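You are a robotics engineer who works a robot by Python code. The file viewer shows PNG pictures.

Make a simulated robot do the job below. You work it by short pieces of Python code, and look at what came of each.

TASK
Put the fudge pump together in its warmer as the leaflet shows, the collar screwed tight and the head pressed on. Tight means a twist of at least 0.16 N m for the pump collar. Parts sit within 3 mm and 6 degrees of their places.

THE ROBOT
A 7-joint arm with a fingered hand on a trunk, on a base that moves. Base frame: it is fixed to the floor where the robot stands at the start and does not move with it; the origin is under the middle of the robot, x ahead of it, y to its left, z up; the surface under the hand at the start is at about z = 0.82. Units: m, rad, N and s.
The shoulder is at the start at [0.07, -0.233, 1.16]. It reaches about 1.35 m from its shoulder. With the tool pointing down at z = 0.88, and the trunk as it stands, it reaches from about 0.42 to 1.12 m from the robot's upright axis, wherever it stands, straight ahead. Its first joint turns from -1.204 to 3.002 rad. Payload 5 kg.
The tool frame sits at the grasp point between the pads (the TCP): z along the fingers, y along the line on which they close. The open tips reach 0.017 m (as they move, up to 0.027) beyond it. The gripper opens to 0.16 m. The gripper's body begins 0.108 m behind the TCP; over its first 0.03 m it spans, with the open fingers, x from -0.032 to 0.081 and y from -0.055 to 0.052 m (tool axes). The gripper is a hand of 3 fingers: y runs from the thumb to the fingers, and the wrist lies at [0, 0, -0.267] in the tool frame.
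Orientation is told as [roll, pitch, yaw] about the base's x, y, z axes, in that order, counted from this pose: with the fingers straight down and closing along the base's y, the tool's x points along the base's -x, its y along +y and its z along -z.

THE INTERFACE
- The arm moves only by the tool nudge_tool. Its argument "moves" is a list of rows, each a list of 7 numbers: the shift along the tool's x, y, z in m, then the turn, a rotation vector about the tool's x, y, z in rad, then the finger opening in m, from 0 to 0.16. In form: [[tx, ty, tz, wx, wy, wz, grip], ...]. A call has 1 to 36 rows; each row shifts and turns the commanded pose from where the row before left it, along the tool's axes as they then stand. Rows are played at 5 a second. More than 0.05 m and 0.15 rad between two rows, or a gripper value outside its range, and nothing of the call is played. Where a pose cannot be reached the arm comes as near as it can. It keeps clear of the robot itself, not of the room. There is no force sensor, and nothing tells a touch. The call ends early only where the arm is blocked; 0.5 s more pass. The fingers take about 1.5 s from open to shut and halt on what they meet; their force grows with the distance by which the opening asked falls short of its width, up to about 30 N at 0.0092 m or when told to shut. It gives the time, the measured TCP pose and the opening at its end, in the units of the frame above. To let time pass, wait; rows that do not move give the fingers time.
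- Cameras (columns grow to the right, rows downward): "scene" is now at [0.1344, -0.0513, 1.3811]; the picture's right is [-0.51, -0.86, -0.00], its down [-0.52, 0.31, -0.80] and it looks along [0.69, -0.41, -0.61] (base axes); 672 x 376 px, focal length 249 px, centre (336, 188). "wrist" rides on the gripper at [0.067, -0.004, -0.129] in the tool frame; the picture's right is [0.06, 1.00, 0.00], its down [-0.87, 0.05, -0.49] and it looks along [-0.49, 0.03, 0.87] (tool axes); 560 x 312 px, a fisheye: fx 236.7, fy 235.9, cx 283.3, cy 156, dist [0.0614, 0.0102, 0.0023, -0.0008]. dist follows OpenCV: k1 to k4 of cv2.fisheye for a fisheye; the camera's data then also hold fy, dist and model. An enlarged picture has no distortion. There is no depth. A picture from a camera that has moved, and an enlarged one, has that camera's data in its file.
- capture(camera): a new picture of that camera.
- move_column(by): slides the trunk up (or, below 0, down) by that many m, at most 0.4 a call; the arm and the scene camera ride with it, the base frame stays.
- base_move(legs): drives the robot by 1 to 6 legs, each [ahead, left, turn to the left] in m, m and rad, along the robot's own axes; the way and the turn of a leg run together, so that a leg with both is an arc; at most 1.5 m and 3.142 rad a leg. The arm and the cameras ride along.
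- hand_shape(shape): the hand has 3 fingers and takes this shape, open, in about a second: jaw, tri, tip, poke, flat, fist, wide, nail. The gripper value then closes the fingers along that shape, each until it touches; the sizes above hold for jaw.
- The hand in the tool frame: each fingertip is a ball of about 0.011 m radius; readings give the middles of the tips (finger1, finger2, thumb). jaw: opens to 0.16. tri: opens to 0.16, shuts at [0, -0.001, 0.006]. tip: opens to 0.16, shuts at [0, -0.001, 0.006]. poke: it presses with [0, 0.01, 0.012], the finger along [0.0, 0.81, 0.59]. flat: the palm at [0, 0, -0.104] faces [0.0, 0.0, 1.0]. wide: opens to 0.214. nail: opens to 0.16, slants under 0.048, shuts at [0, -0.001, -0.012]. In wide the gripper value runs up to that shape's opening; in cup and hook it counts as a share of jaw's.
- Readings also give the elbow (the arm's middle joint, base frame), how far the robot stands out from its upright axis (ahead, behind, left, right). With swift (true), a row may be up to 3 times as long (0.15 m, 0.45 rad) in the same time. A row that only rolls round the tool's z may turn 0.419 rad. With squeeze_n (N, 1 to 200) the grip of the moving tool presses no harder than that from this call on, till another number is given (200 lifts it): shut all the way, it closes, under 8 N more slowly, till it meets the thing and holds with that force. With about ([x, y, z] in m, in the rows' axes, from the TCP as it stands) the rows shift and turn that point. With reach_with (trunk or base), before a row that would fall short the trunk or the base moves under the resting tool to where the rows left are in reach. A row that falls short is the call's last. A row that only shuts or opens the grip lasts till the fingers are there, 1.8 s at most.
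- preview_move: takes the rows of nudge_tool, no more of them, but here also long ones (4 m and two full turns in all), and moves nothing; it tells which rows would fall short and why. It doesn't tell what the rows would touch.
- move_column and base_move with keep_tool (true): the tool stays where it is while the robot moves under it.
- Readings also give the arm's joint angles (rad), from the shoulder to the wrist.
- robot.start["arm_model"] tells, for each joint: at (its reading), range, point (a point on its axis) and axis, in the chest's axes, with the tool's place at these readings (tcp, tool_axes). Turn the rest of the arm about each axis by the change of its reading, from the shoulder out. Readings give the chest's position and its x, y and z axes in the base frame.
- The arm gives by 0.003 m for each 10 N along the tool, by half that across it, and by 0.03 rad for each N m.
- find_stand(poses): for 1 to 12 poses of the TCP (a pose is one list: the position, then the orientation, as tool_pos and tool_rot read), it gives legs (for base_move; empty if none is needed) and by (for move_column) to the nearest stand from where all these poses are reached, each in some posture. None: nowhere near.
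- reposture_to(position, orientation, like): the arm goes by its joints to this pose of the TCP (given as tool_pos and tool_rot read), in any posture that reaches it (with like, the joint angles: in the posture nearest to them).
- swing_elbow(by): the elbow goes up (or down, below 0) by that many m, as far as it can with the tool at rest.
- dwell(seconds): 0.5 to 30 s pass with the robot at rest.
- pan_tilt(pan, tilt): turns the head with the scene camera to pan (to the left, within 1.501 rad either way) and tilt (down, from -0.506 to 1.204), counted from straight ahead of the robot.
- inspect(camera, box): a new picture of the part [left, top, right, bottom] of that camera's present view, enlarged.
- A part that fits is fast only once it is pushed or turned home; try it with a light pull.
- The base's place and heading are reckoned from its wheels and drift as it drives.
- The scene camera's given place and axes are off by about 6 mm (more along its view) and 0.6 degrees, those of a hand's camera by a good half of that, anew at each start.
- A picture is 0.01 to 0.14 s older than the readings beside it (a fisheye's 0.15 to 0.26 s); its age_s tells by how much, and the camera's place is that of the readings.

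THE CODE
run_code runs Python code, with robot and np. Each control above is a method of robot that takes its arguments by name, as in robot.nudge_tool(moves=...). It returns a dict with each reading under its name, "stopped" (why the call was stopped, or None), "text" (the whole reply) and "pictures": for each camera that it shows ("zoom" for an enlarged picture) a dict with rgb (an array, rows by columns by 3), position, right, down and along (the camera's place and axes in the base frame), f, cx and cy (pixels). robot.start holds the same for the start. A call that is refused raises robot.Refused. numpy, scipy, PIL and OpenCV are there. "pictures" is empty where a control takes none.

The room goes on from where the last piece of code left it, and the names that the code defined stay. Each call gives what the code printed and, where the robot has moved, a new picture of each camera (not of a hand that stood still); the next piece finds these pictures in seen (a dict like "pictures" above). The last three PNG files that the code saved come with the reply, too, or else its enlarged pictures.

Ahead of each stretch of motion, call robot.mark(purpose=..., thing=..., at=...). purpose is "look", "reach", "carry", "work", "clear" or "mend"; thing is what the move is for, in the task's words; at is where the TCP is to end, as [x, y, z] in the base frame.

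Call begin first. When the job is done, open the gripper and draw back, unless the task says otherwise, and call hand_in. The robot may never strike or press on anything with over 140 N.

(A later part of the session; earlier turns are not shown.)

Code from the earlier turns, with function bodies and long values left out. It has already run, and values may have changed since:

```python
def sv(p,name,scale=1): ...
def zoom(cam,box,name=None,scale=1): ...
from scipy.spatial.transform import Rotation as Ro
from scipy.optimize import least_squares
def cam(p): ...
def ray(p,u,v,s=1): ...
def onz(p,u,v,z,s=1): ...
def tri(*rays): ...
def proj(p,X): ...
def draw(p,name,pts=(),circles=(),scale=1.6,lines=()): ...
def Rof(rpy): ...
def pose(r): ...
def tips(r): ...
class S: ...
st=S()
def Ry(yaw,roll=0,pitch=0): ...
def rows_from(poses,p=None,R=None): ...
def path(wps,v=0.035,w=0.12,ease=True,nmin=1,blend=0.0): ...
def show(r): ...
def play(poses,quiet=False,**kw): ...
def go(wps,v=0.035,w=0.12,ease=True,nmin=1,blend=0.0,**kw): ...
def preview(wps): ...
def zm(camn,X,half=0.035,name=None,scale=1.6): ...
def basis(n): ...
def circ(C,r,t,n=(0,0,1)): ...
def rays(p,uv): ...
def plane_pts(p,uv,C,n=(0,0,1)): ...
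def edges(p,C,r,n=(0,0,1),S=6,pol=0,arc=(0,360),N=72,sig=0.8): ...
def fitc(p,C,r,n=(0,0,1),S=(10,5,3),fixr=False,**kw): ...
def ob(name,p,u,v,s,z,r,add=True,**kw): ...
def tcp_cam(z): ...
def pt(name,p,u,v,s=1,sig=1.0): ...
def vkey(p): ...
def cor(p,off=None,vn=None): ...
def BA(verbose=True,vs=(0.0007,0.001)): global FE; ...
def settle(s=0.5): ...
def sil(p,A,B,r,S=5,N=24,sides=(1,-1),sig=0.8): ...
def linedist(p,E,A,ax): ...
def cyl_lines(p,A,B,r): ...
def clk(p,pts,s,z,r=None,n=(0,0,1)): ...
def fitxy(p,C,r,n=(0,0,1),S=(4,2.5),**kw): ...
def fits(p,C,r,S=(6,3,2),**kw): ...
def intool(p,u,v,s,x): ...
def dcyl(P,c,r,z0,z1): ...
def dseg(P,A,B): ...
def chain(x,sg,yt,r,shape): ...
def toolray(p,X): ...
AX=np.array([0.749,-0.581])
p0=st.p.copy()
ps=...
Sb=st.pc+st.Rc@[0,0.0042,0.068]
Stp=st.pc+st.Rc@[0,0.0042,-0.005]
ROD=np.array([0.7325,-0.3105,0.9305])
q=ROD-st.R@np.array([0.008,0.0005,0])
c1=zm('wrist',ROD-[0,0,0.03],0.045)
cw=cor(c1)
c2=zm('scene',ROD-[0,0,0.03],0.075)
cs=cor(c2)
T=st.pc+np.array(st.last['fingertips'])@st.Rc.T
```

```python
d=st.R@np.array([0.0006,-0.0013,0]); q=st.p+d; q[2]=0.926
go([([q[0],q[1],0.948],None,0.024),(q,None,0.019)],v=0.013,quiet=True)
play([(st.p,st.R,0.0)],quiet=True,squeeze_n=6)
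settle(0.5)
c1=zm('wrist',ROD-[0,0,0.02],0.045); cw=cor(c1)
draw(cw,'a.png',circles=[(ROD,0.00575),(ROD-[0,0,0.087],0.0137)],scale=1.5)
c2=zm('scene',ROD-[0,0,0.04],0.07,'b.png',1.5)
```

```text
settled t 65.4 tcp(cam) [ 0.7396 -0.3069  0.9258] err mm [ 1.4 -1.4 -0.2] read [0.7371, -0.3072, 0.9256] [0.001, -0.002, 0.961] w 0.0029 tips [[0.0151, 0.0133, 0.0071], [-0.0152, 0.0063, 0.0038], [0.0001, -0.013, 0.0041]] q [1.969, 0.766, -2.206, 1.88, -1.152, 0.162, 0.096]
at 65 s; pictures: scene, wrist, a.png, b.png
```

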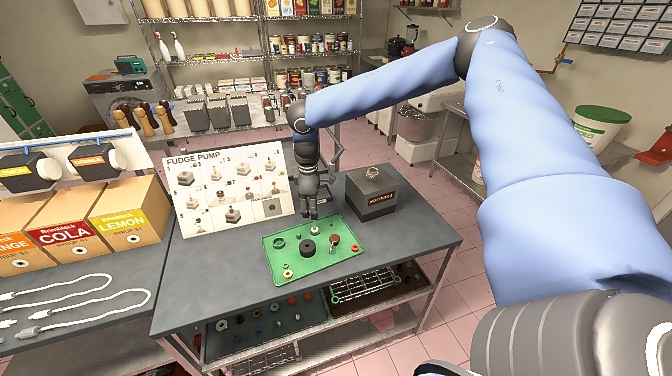

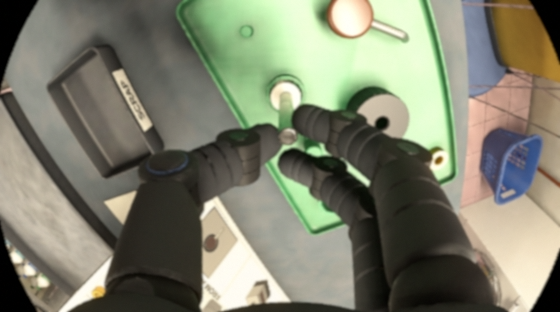

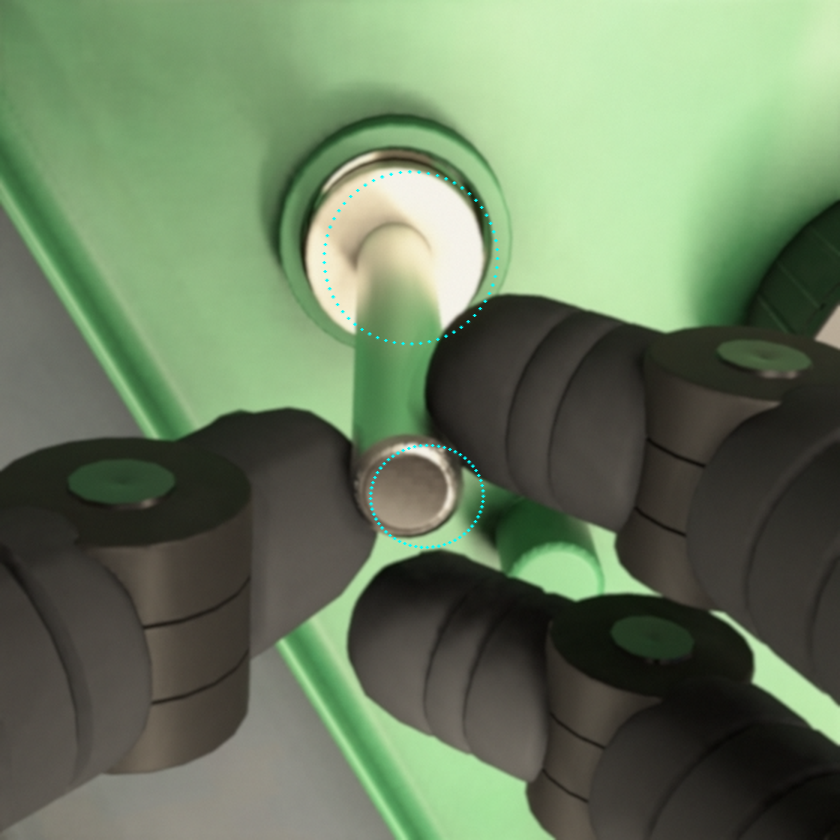

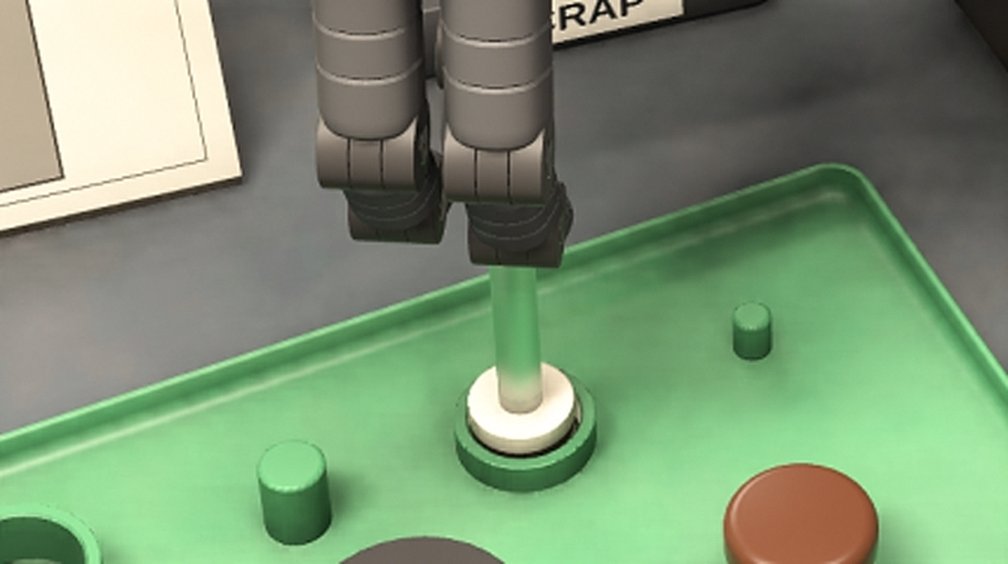

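```python
q=np.array([*AX,0])-st.R@np.array([0.008,0.001,0]); q[2]=1.125; print(q)
robot.mark(purpose='carry',thing='plunger',at=[float(q[0]),float(q[1]),1.08])
ps=[(st.p+[0,0,dz],st.R,0.0) for dz in (0.004,0.012,0.025)]
p0=st.p.copy(); st.p=ps[-1][0]
ps+=path([([p0[0],p0[1],1.05],None,None),([0.746,-0.42,1.135],None,None),([q[0],q[1]+0.02,1.135],None,None),(q,None,None)],v=0.032,blend=1.2)
st.p=p0; play(ps,quiet=True)
settle(0.8)
c1=zm('wrist',[*AX,1.05],0.045); cw=cor(c1)
Sb=st.pc+st.Rc@[0.008,0.001,0.100]; Stp=st.pc+st.Rc@[0.008,0.001,-0.0045]
draw(cw,'a.png',circles=[([*AX,1.0108],0.0144),(Sb+[0,0,0.018],0.014),(Stp,0.00575)],scale=1.8)
c2=zm('scene',[*AX,1.06],0.07); cs=cor(c2)
draw(cs,'b.png',circles=[([*AX,1.0108],0.0144),(Sb,0.014)],lines=cyl_lines(cs,Stp,Sb,0.00575),scale=1.8)
c3=zm('scene',[*AX,1.025],0.035,'c.png',1.6)
```

```text
[ 0.7544 -0.575   1.125 ]
settled t 70.1 tcp(cam) [ 0.7555 -0.5756  1.1261] err mm [ 1.1 -0.6  1.1] read [0.7531, -0.5768, 1.1257] [0.001, -0.002, 0.961] w 0.0016 tips [[0.0151, 0.0133, 0.0071], [-0.0152, 0.0063, 0.0038], [-0.0006, -0.013, 0.0046]] q [2.351, 0.965, -2.395, 1.6, -1.414, 0.403, -0.471]
at 70 s; pictures: scene, wrist, a.png, b.png, c.png
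```

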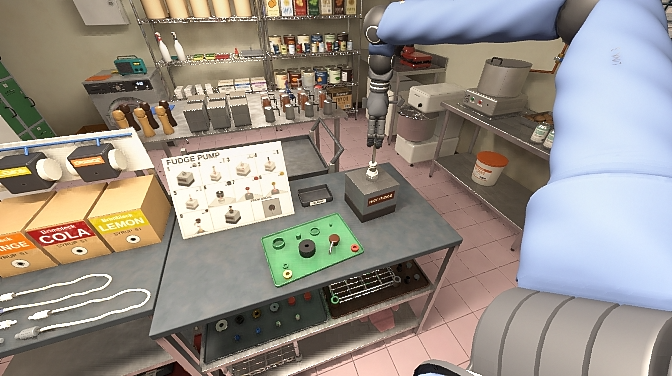

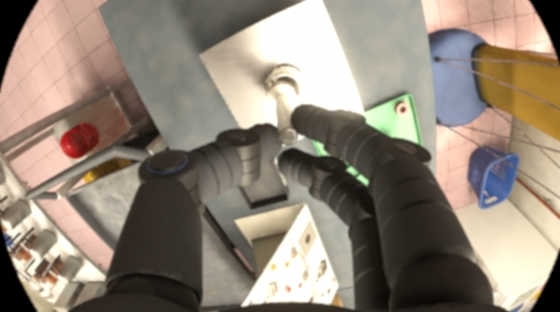

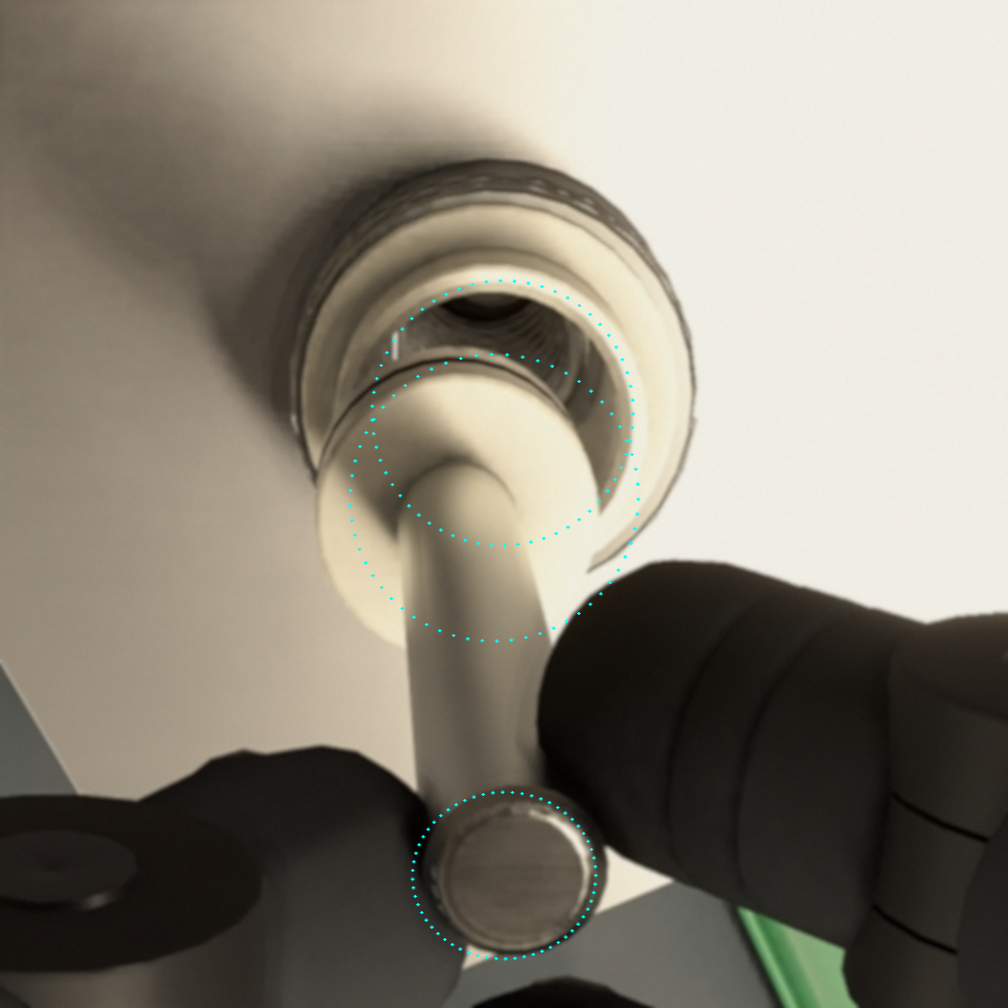

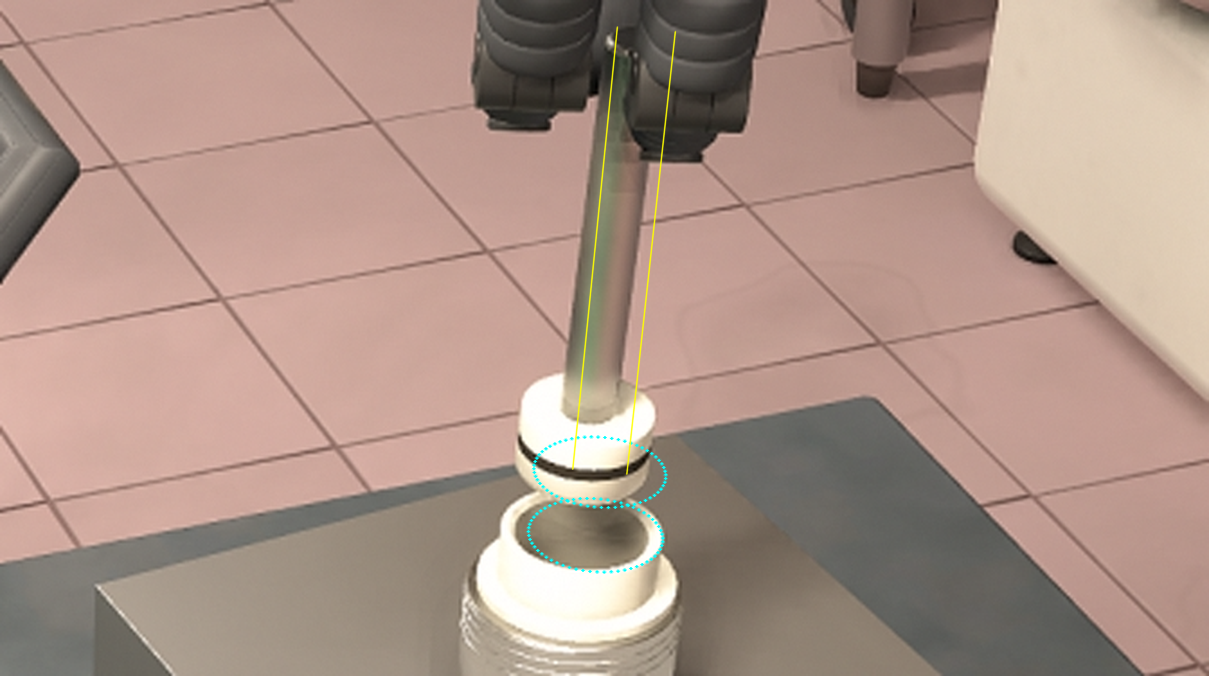

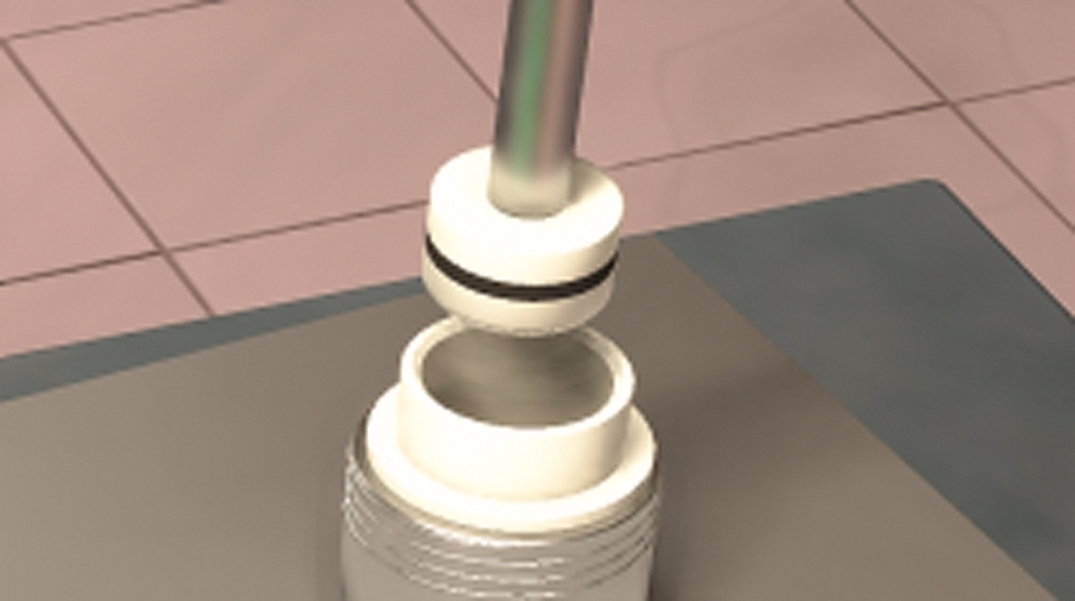

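```python
cw=cor(c1); cs=cor(c3)
zt=st.pc[2]+0.0045
ftop=fitxy(cw,onz(cw,514,872,zt,1.8),0.0046,S=(5,3)); print('rod top',ftop['C'],ftop['rms'],ftop['n'])
fp=fitc(cw,onz(cw,459,512,zt-0.087,1.8),0.0138,S=(3,2),arc=(170,300)); print('piston top',fp['C'],fp['r'],fp['rms'],fp['n'])
Cp,rp=clk(cw,[(318,520),(335,590),(380,635),(460,372),(400,386),(540,400),(590,470)],1.8,zt-0.087); print(Cp,rp)
Cb,rb=clk(cw,[(495,291),(420,315),(570,320),(620,420),(605,480),(375,370)],1.8,1.0108); print('bore',Cb,rb)
Cf,rf=clk(cw,[(495,206),(303,400),(688,400),(360,262),(630,262),(640,525)],1.8,1.0005); print('flange',Cf,rf)
fb=fitxy(cw,Cb,0.0144,S=(3,2),pol=1,arc=(130,290)); print('bore fit',fb['C'],fb['rms'],fb['n'])
draw(cw,'a.png',circles=[(ftop['C'],0.0046),(Cp,rp),(fb['C'],0.0144),(Cf,rf)],scale=1.8)
fs=fitc(cs,onz(cs,517,377,1.0114,1.6),0.0144,S=(3,2),pol=1,arc=(20,260)); print('bore scene',fs['C'],fs['r'],fs['rms'],fs['n'])
for nm,(u,v) in dict(piston_top=(526,200),seal=(522,247),piston_bot=(517,281)).items():
    o,d=ray(cs,u,v,1.6); lat=np.cross(d,[0,0,1]); lat/=np.linalg.norm(lat)
    print(nm,'lateral of the bore mm',(o-fs['C'])@lat*1000,lat)
draw(cs,'b.png',circles=[(fs['C'],fs['r'])],lines=[(fs['C'],fs['C']+[0,0,0.08])],scale=1.6)
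```

```text
rod top [ 0.7499 -0.5811  1.1306] 0.5005460418979663 37
piston top [ 0.7535 -0.5831  1.0436] 0.013378491663708116 0.23463902296805136 70
[ 0.7542 -0.5816  1.0436] 0.013930573625077434
bore [ 0.7504 -0.5808  1.0108] 0.014106886176951286
flange [ 0.7504 -0.5801  1.0005] 0.021985162548847203
bore fit [ 0.7508 -0.5807  1.0108] 0.2696433822950151 64
bore scene [ 0.7502 -0.5783  1.0114] 0.014392062693768847 0.6330468307068822 71
piston_top lateral of the bore mm -1.2637546018232209 [-0.6468 -0.7627  0.    ]
seal lateral of the bore mm -1.1605727031783541 [-0.6469 -0.7626  0.    ]
piston_bot lateral of the bore mm -1.3932828200161704 [-0.6466 -0.7628  0.    ]
at 70 s; pictures: a.png, b.png
```

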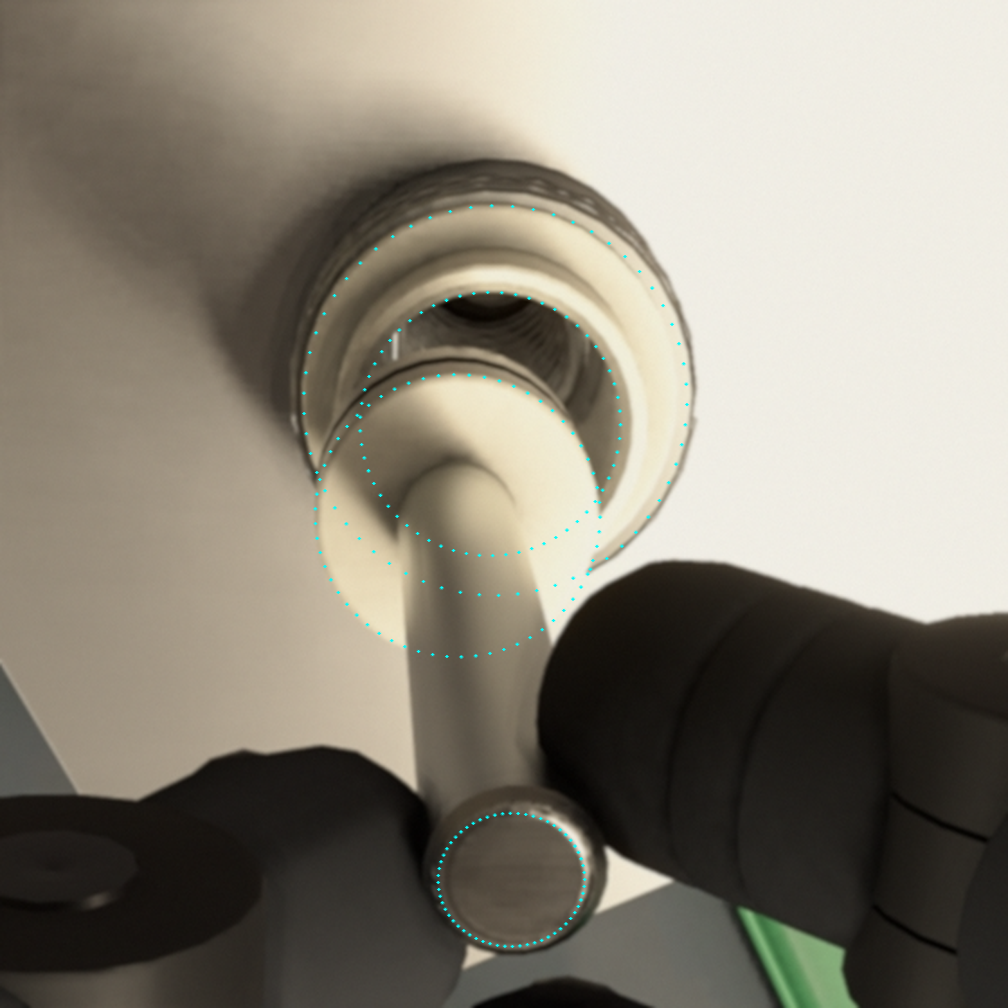

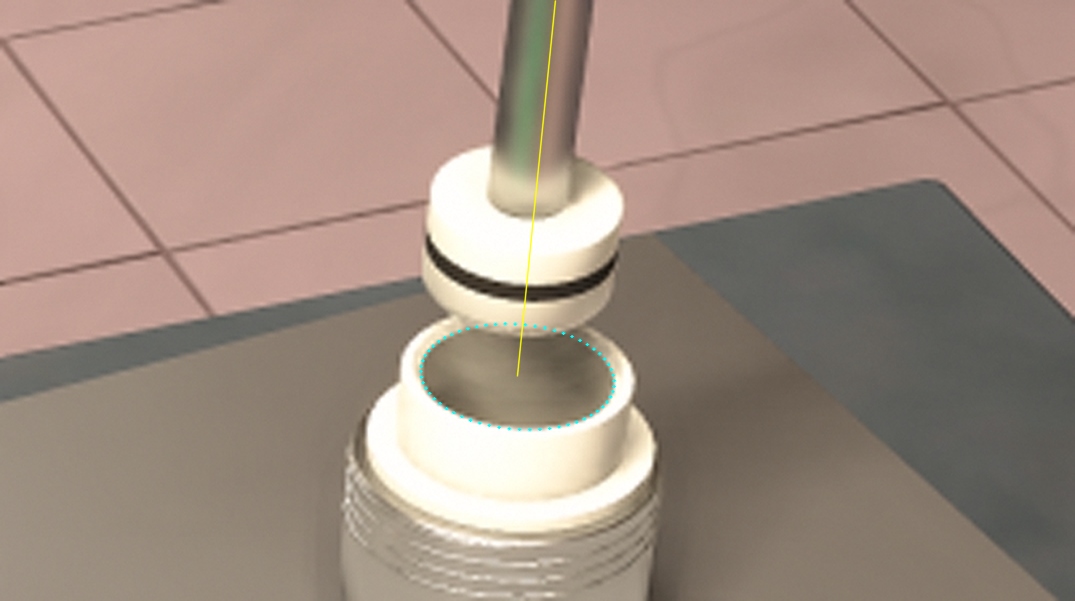

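```python
dR=Ro.from_rotvec([0.008,0.055,0]).as_matrix(); piv=st.p+st.R@np.array([0.008,0.001,-0.0045])
p1=piv+dR@(st.p-piv)+[0.0012,0.0008,-0.008]; R1=dR@st.R
go([(p1,R1,None)],nmin=3,quiet=True)
settle(0.5)
c1=zm('wrist',[*AX,1.05],0.045); cw=cor(c1)
c3=zm('scene',[*AX,1.03],0.035); cs=cor(c3)
fs=fitxy(cs,fs['C'],0.0144,S=(5,2),pol=1,arc=(60,220)); print('bore scene',fs['C'],fs['rms'],fs['n'])
draw(cs,'b.png',circles=[(fs['C'],fs['r'])],lines=[(fs['C'],fs['C']+[0,0,0.08])],scale=1.6)
ff=fitxy(cw,Cf,0.022,S=(10,4,2),pol=-1,arc=(90,270)); print('flange',ff['C'],ff['rms'],ff['n'])
B0=ff['C']+[0.0003,-0.0005,0]; zt=st.pc[2]+0.0045
draw(cw,'a.png',circles=[(ff['C'],0.022),([*B0[:2],zt-0.087],0.0139),([*B0[:2],zt],0.00575)],scale=1.8)
```

```text
settled t 71.7 tcp(cam) [ 0.7556 -0.5754  1.1178] err mm [ 0.2 -1.2  1.1] read [0.7544, -0.5761, 1.1181] [0.049, 0.023, 0.963] w 0.0016 tips [[0.0151, 0.0133, 0.0071], [-0.0152, 0.0063, 0.0038], [-0.0006, -0.013, 0.0046]] q [2.32, 0.934, -2.4, 1.559, -1.433, 0.443, -0.499]
bore scene [ 0.7502 -0.5782  1.0114] 0.7645673224612952 71
flange [ 0.7495 -0.5813  1.0005] 0.6090149303871076 36
at 72 s; pictures: scene, wrist, b.png, a.png
```

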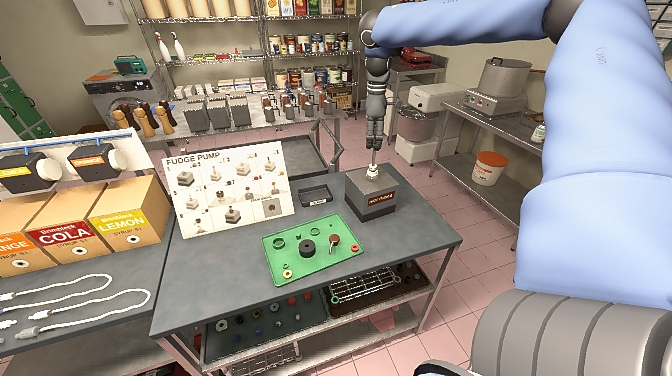

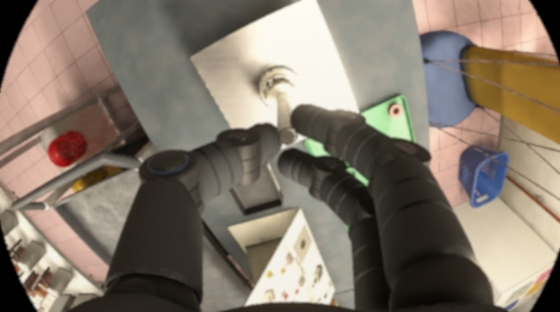

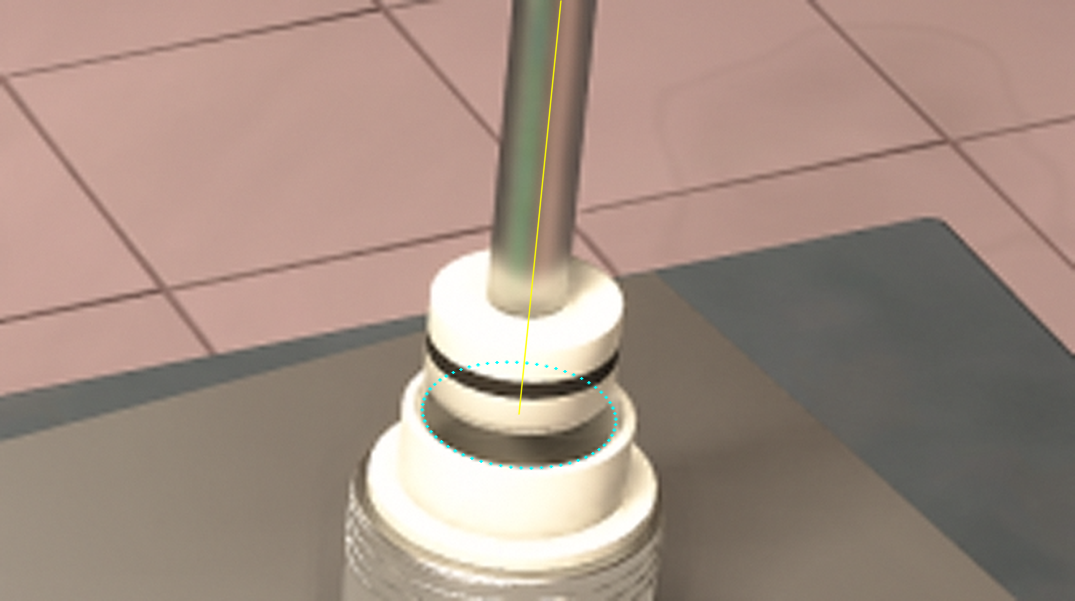

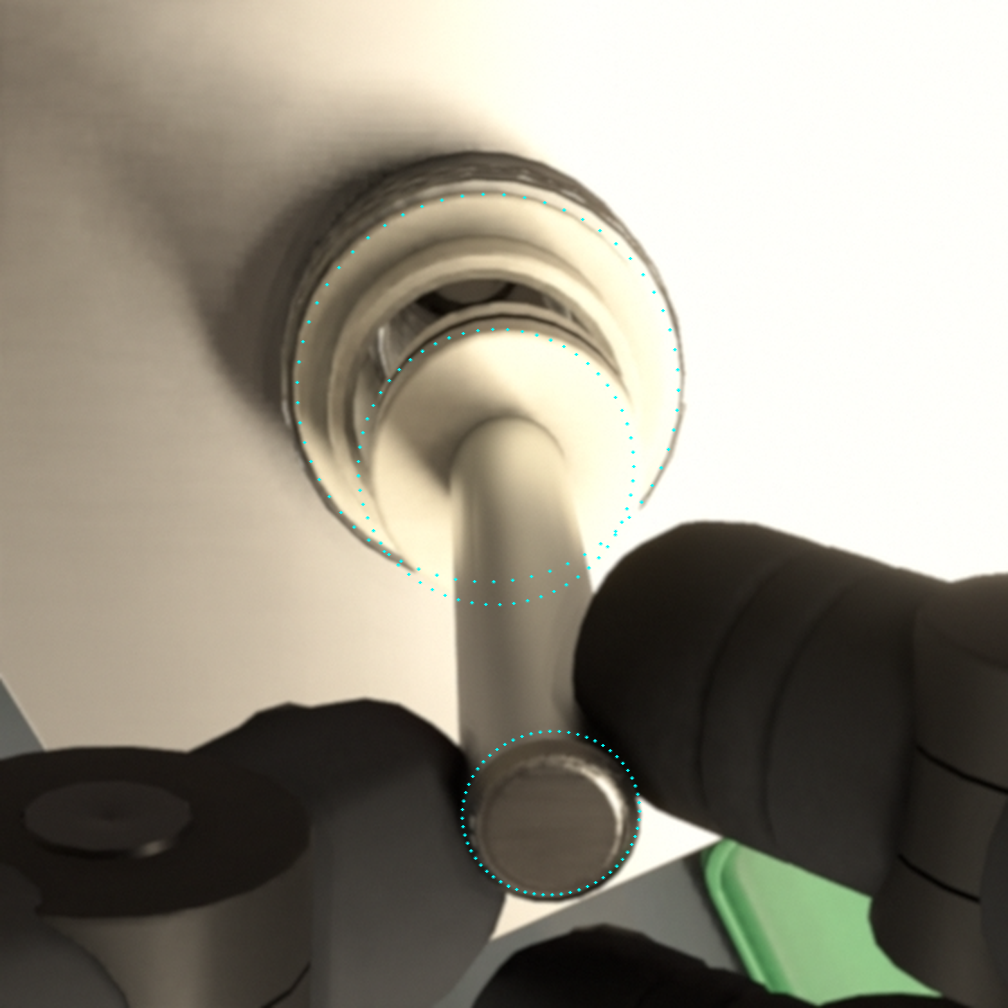

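```python
d=Ry(0.96)@np.array([0.0005,-0.0011,0]); p1=st.p+d
play([(p1+[0,0,-dz],st.R,0) for dz in (0.002,0.005,0.008,0.011,0.015,0.020,0.024)],quiet=True)
settle(0.5)
c1=zm('wrist',[*AX,1.04],0.045,'a.png',1.5)
c3=zm('scene',[*AX,1.05],0.06,'b.png',1.6)
```

```text
settled t 74.0 tcp(cam) [ 0.7572 -0.5768  1.0927] err mm [ 1.2 -1.5 -0. ] read [0.7554, -0.5765, 1.0929] [0.049, 0.023, 0.963] w 0.0016 tips [[0.0151, 0.0133, 0.0071], [-0.0152, 0.0063, 0.0038], [-0.0006, -0.013, 0.0046]] q [2.286, 0.946, -2.396, 1.564, -1.407, 0.422, -0.489]
at 74 s; pictures: scene, wrist, a.png, b.png
```

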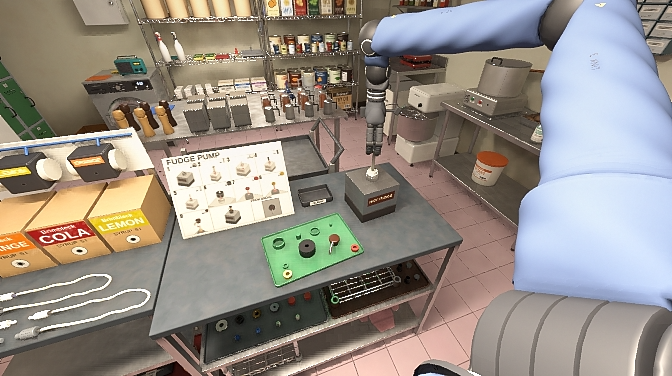

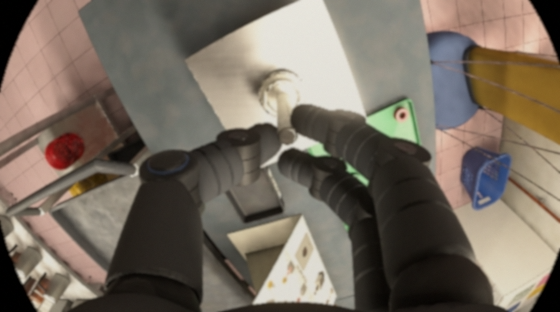

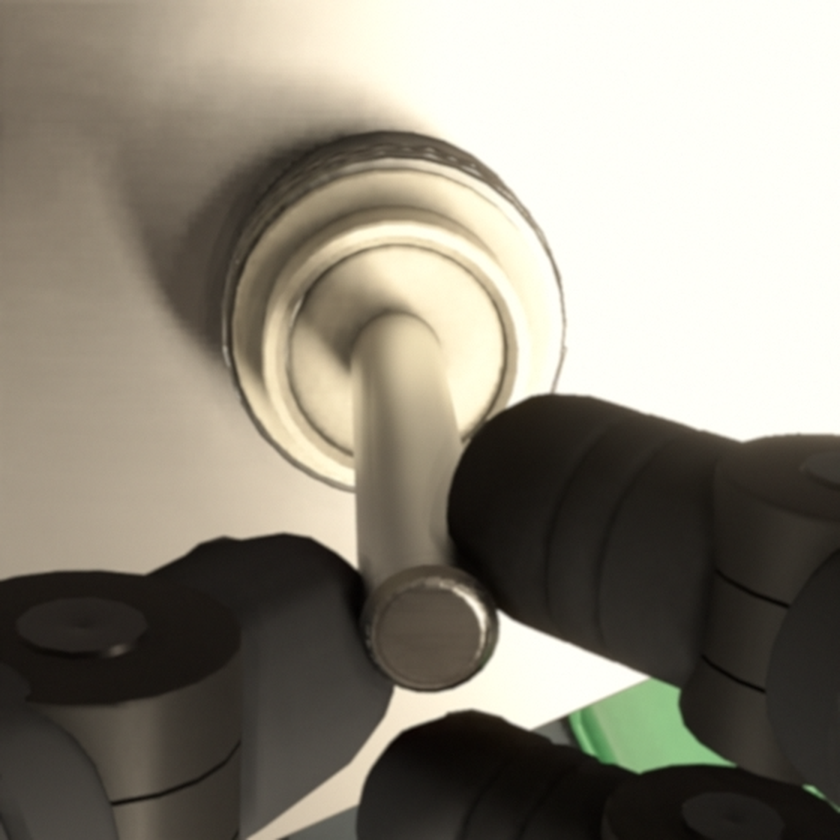

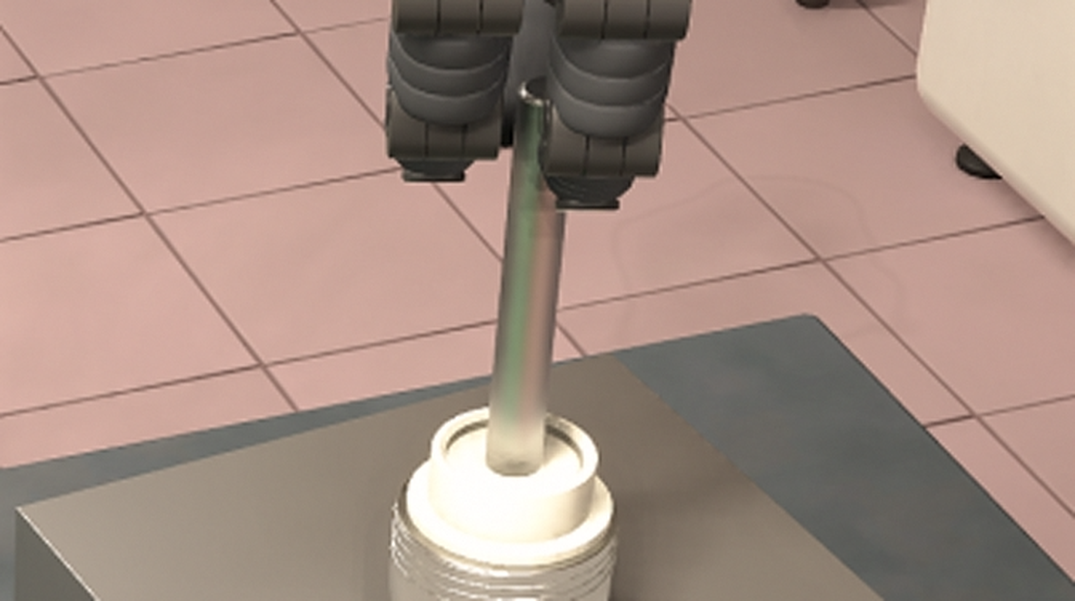

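```python
p1=st.p.copy()
play([(p1+[0,0,-dz],st.R,g) for dz,g in ((0.005,0),(0.011,0),(0.015,0),(0.016,0),(0.016,0.03))],quiet=True)
robot.mark(purpose='clear',thing='plunger',at=[0.7535,-0.574,1.125])
go([([st.p[0]-0.002,st.p[1]+0.001,1.125],Ry(0.96),0.05)],v=0.02,quiet=True)
settle(0.6)
c1=zm('wrist',[*AX,1.05],0.045); cw=cor(c1)
c3=zm('scene',[*AX,1.05],0.06); cs=cor(c3)
draw(cw,'a.png',circles=[([*AX,1.0108],0.0144),([*AX,1.082],0.00575)],scale=1.8)
fs=fitxy(cs,fs['C'],0.0144,S=(3,2),pol=1,arc=(60,220)); print('bore scene',fs['C'],fs['rms'],fs['n'])
draw(cs,'b.png',circles=[(fs['C'],fs['r']),([*fs['C'][:2],1.082],0.00575)],lines=[(fs['C'],fs['C']+[0,0,0.08])],scale=1.8)
```

```text
settled t 78.1 tcp(cam) [ 0.7543 -0.5757  1.125 ] err mm [ 0.3 -1.5  0. ] read [0.7521, -0.5761, 1.1256] [0.001, 0.001, 0.963] w 0.0494 tips [[0.0144, 0.0368, 0.0056], [-0.0151, 0.035, 0.0061], [0.0002, -0.037, 0.0054]] q [2.349, 0.965, -2.389, 1.6, -1.422, 0.4, -0.475]
bore scene [ 0.7504 -0.5783  1.0114] 0.5601564718668207 72
at 78 s; pictures: scene, wrist, a.png, b.png
```

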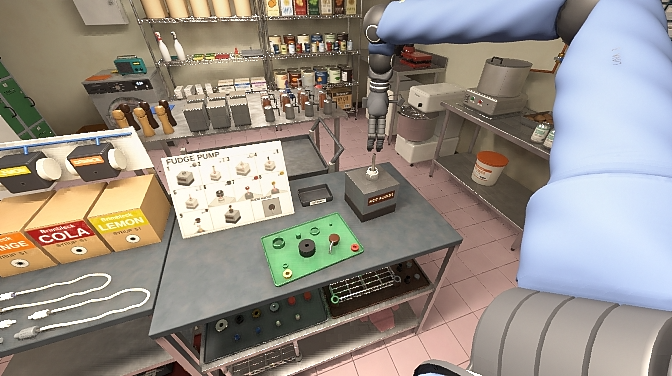

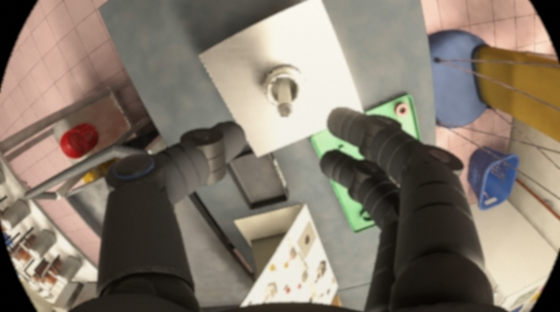

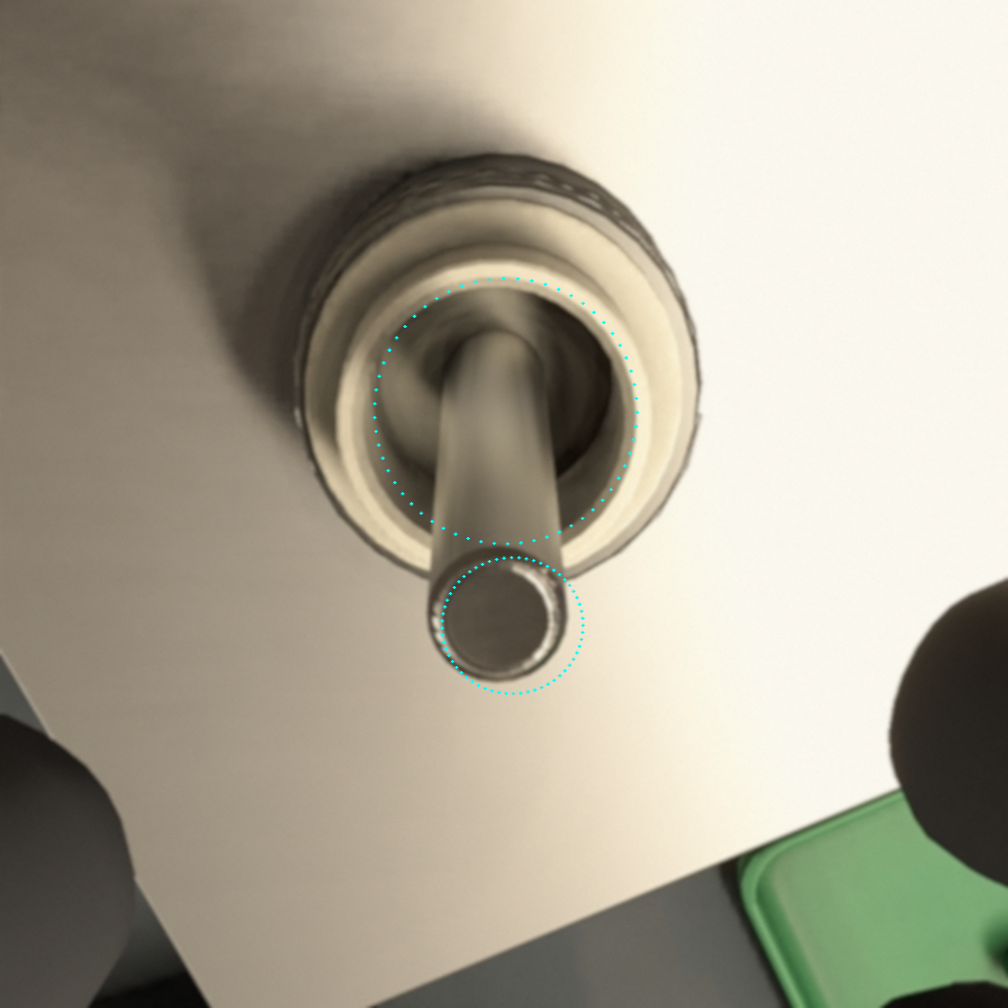

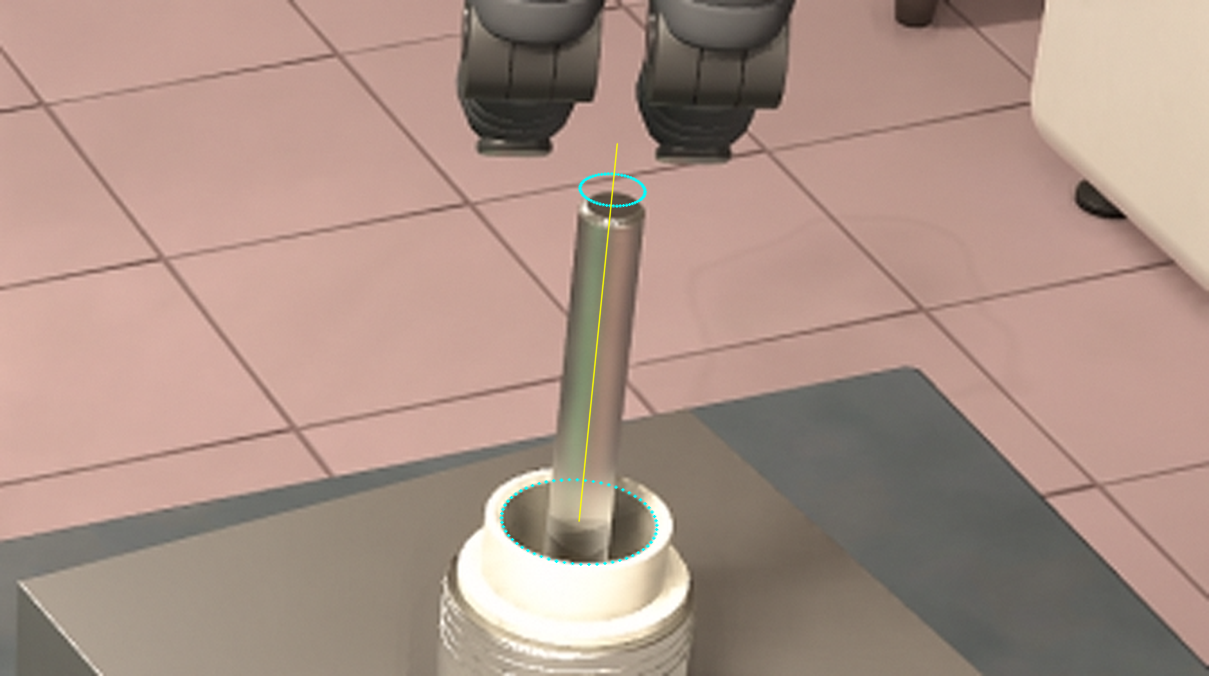

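```python
RODTOP=1.0785
COL=np.array([0.6663,-0.2478,0.8586])
Rg=Ry(2.1); q=COL-Rg@np.array([0,0.002,0])
robot.mark(purpose='reach',thing='pump collar',at=[float(q[0]),float(q[1]),0.852])
preview([([q[0],q[1],0.90],Rg,0.08),([q[0],q[1],0.852],Rg,0.08),([0.7,-0.4,1.12],Ry(2.7),0.08),([0.749,-0.581,1.12],Ry(3.3),0.08),([0.749,-0.581,1.01],Ry(3.3),0.08)])
go([([0.71,-0.42,1.085],Ry(1.45),0.07),([q[0],q[1],0.94],Ry(2.0),0.082),([q[0],q[1],0.897],Rg,0.082)],v=0.042,w=0.14,blend=1.0,quiet=True)
settle(0.6)
c1=zm('wrist',COL,0.05); cw=cor(c1)
fc=fitc(cw,COL,0.0286,S=(20,6,2),pol=-1); print(fc['C'],fc['r'],fc['rms'],fc['n'],st.Rc.T@(fc['C']-st.pc))
draw(cw,'a.png',circles=[(fc['C'],fc['r'])],scale=1.6)
c2=zm('scene',COL+[0,0,0.01],0.06); cs=cor(c2)
T=st.pc+np.array(st.last['fingertips'])@st.Rc.T
draw(cs,'b.png',pts=T,circles=[(fc['C'],fc['r'])]+[(t,0.011,t-c2['position']) for t in T],scale=1.8)
```

```text
every row is in reach
fingertips at the last pose, as now bent (base frame): [[0.768, -0.616, 1.005], [0.738, -0.619, 1.005], [0.742, -0.546, 1.006]]
settled t 81.5 tcp(cam) [ 0.6677 -0.2475  0.8983] err mm [-0.3 -0.7  1.3] read [0.667, -0.2494, 0.8974] [-0.004, 0.0, 2.096] w 0.081 tips [[0.0151, 0.0515, 0.0053], [-0.0151, 0.0502, 0.0068], [0.0001, -0.0526, 0.0053]] q [1.929, 0.737, -2.194, 2.051, -1.121, 0.059, -0.85]
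[ 0.6651 -0.2486  0.8586] 0.02806137052698047 0.2771259689356068 71 [-0.0003  0.003   0.0397]
at 81 s; pictures: scene, wrist, a.png, b.png
```

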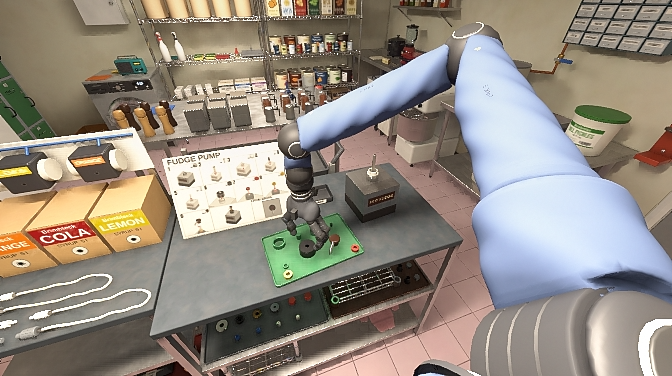

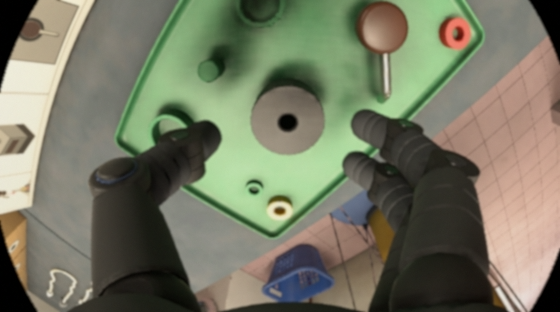

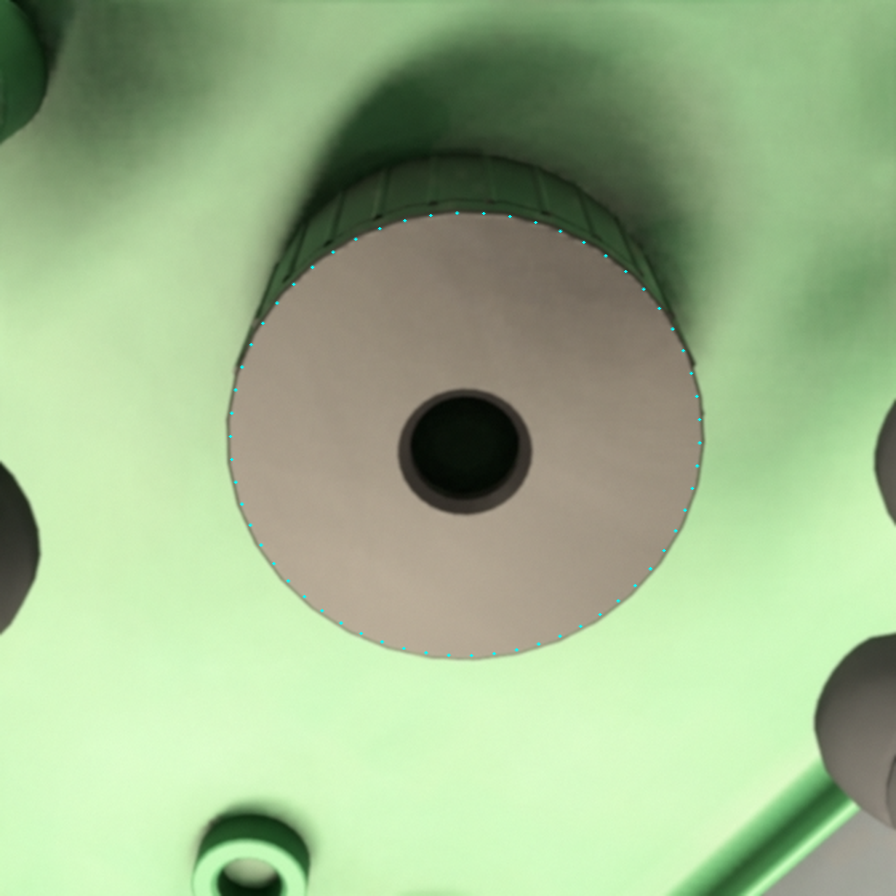

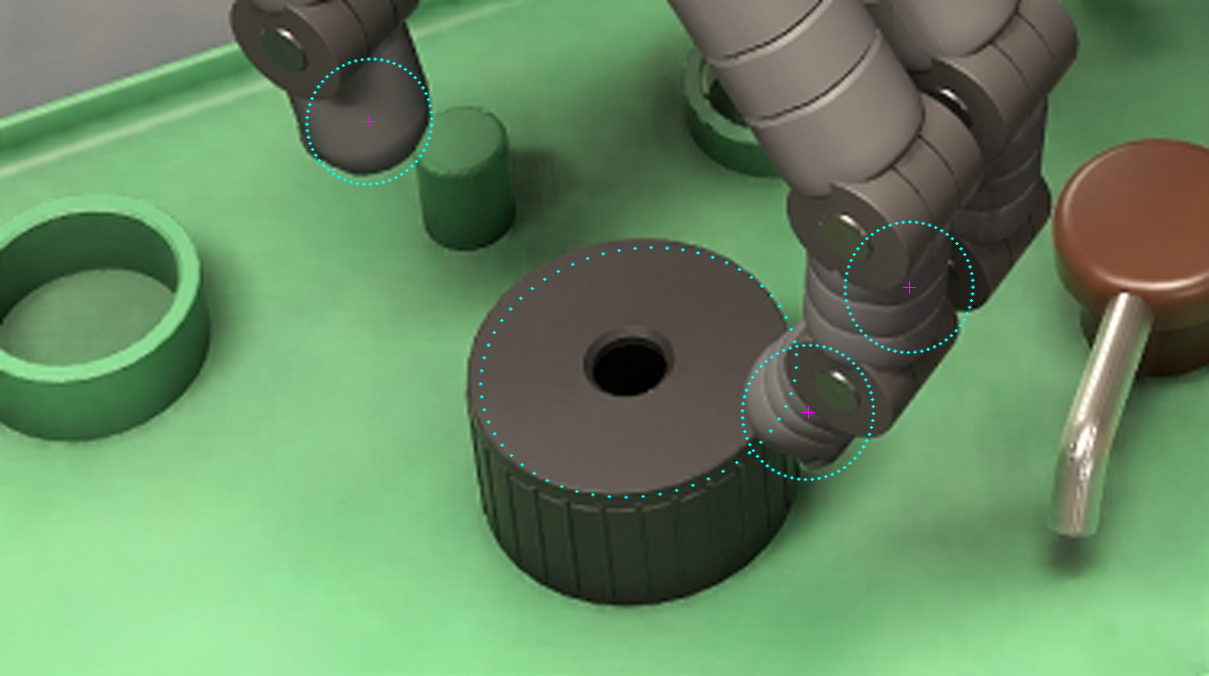

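```python
d=st.R@np.array([-0.0003,0.0008,0]); q=st.p+d; q[2]=0.850
go([([q[0],q[1],0.875],None,0.078),(q,None,0.070)],v=0.015,quiet=True)
play([(st.p,st.R,0.0)],quiet=True,squeeze_n=10)
settle(0.5)
c1=zm('wrist',COL,0.05); cw=cor(c1)
def collar_pose(cw,C,n=None):
    """full pose of the collar's top face from its outer edge and the hole's chamfer"""
    n=np.array([0,0,1.]) if n is None else n
    C=np.array(C,float)
    for S_ in (10,4,2):
        E1=edges(cw,C,0.02806,n,S_,pol=-1,N=120); E2=edges(cw,C,0.0079,n,min(S_,6),pol=1)
        def f(x):
            nn=np.array([x[3],x[4],1.]); nn/=np.linalg.norm(nn); k=cw['f']/0.14
            return np.concatenate([(np.linalg.norm(plane_pts(cw,E1,x[:3],nn)-x[:3],axis=1)-0.02806)*k,(np.linalg.norm(plane_pts(cw,E2,x[:3],nn)-x[:3],axis=1)-x[5])*k])
        so=least_squares(f,[*C,n[0]/n[2],n[1]/n[2],0.0079],loss='cauchy',f_scale=0.5,x_scale=[1e-3]*3+[1e-2]*2+[1e-3])
        C=so.x[:3]; n=np.array([so.x[3],so.x[4],1.]); n/=np.linalg.norm(n)
    return C,n,so.x[5],np.median(np.abs(so.fun))
C,n,rh,res=collar_pose(cw,st.pc+st.Rc@[0,0.0022,-0.0075]); print(C,n,rh,res,'in tool',st.Rc.T@(C-st.pc),st.Rc.T@n)
draw(cw,'a.png',circles=[(C,0.02806,n),(C,rh,n)],scale=1.6)
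```

```text
settled t 84.7 tcp(cam) [ 0.6662 -0.249   0.8508] err mm [-1.  -2.   0.8] read [0.6652, -0.248, 0.85] [-0.004, 0.0, 2.096] w 0.0499 tips [[0.0147, 0.036, 0.0058], [-0.0155, 0.0359, 0.0059], [-0.0004, -0.0358, 0.0051]] q [1.855, 0.728, -2.206, 2.025, -1.084, -0.002, -0.866]
[ 0.6646 -0.2509  0.8587] [-0.0004  0.0154  0.9999] 0.007967439992023866 0.15713766811790403 in tool [ 0.0008  0.0024 -0.0079] [-0.0135 -0.0113 -0.9998]
at 85 s; pictures: scene, wrist, a.png
```

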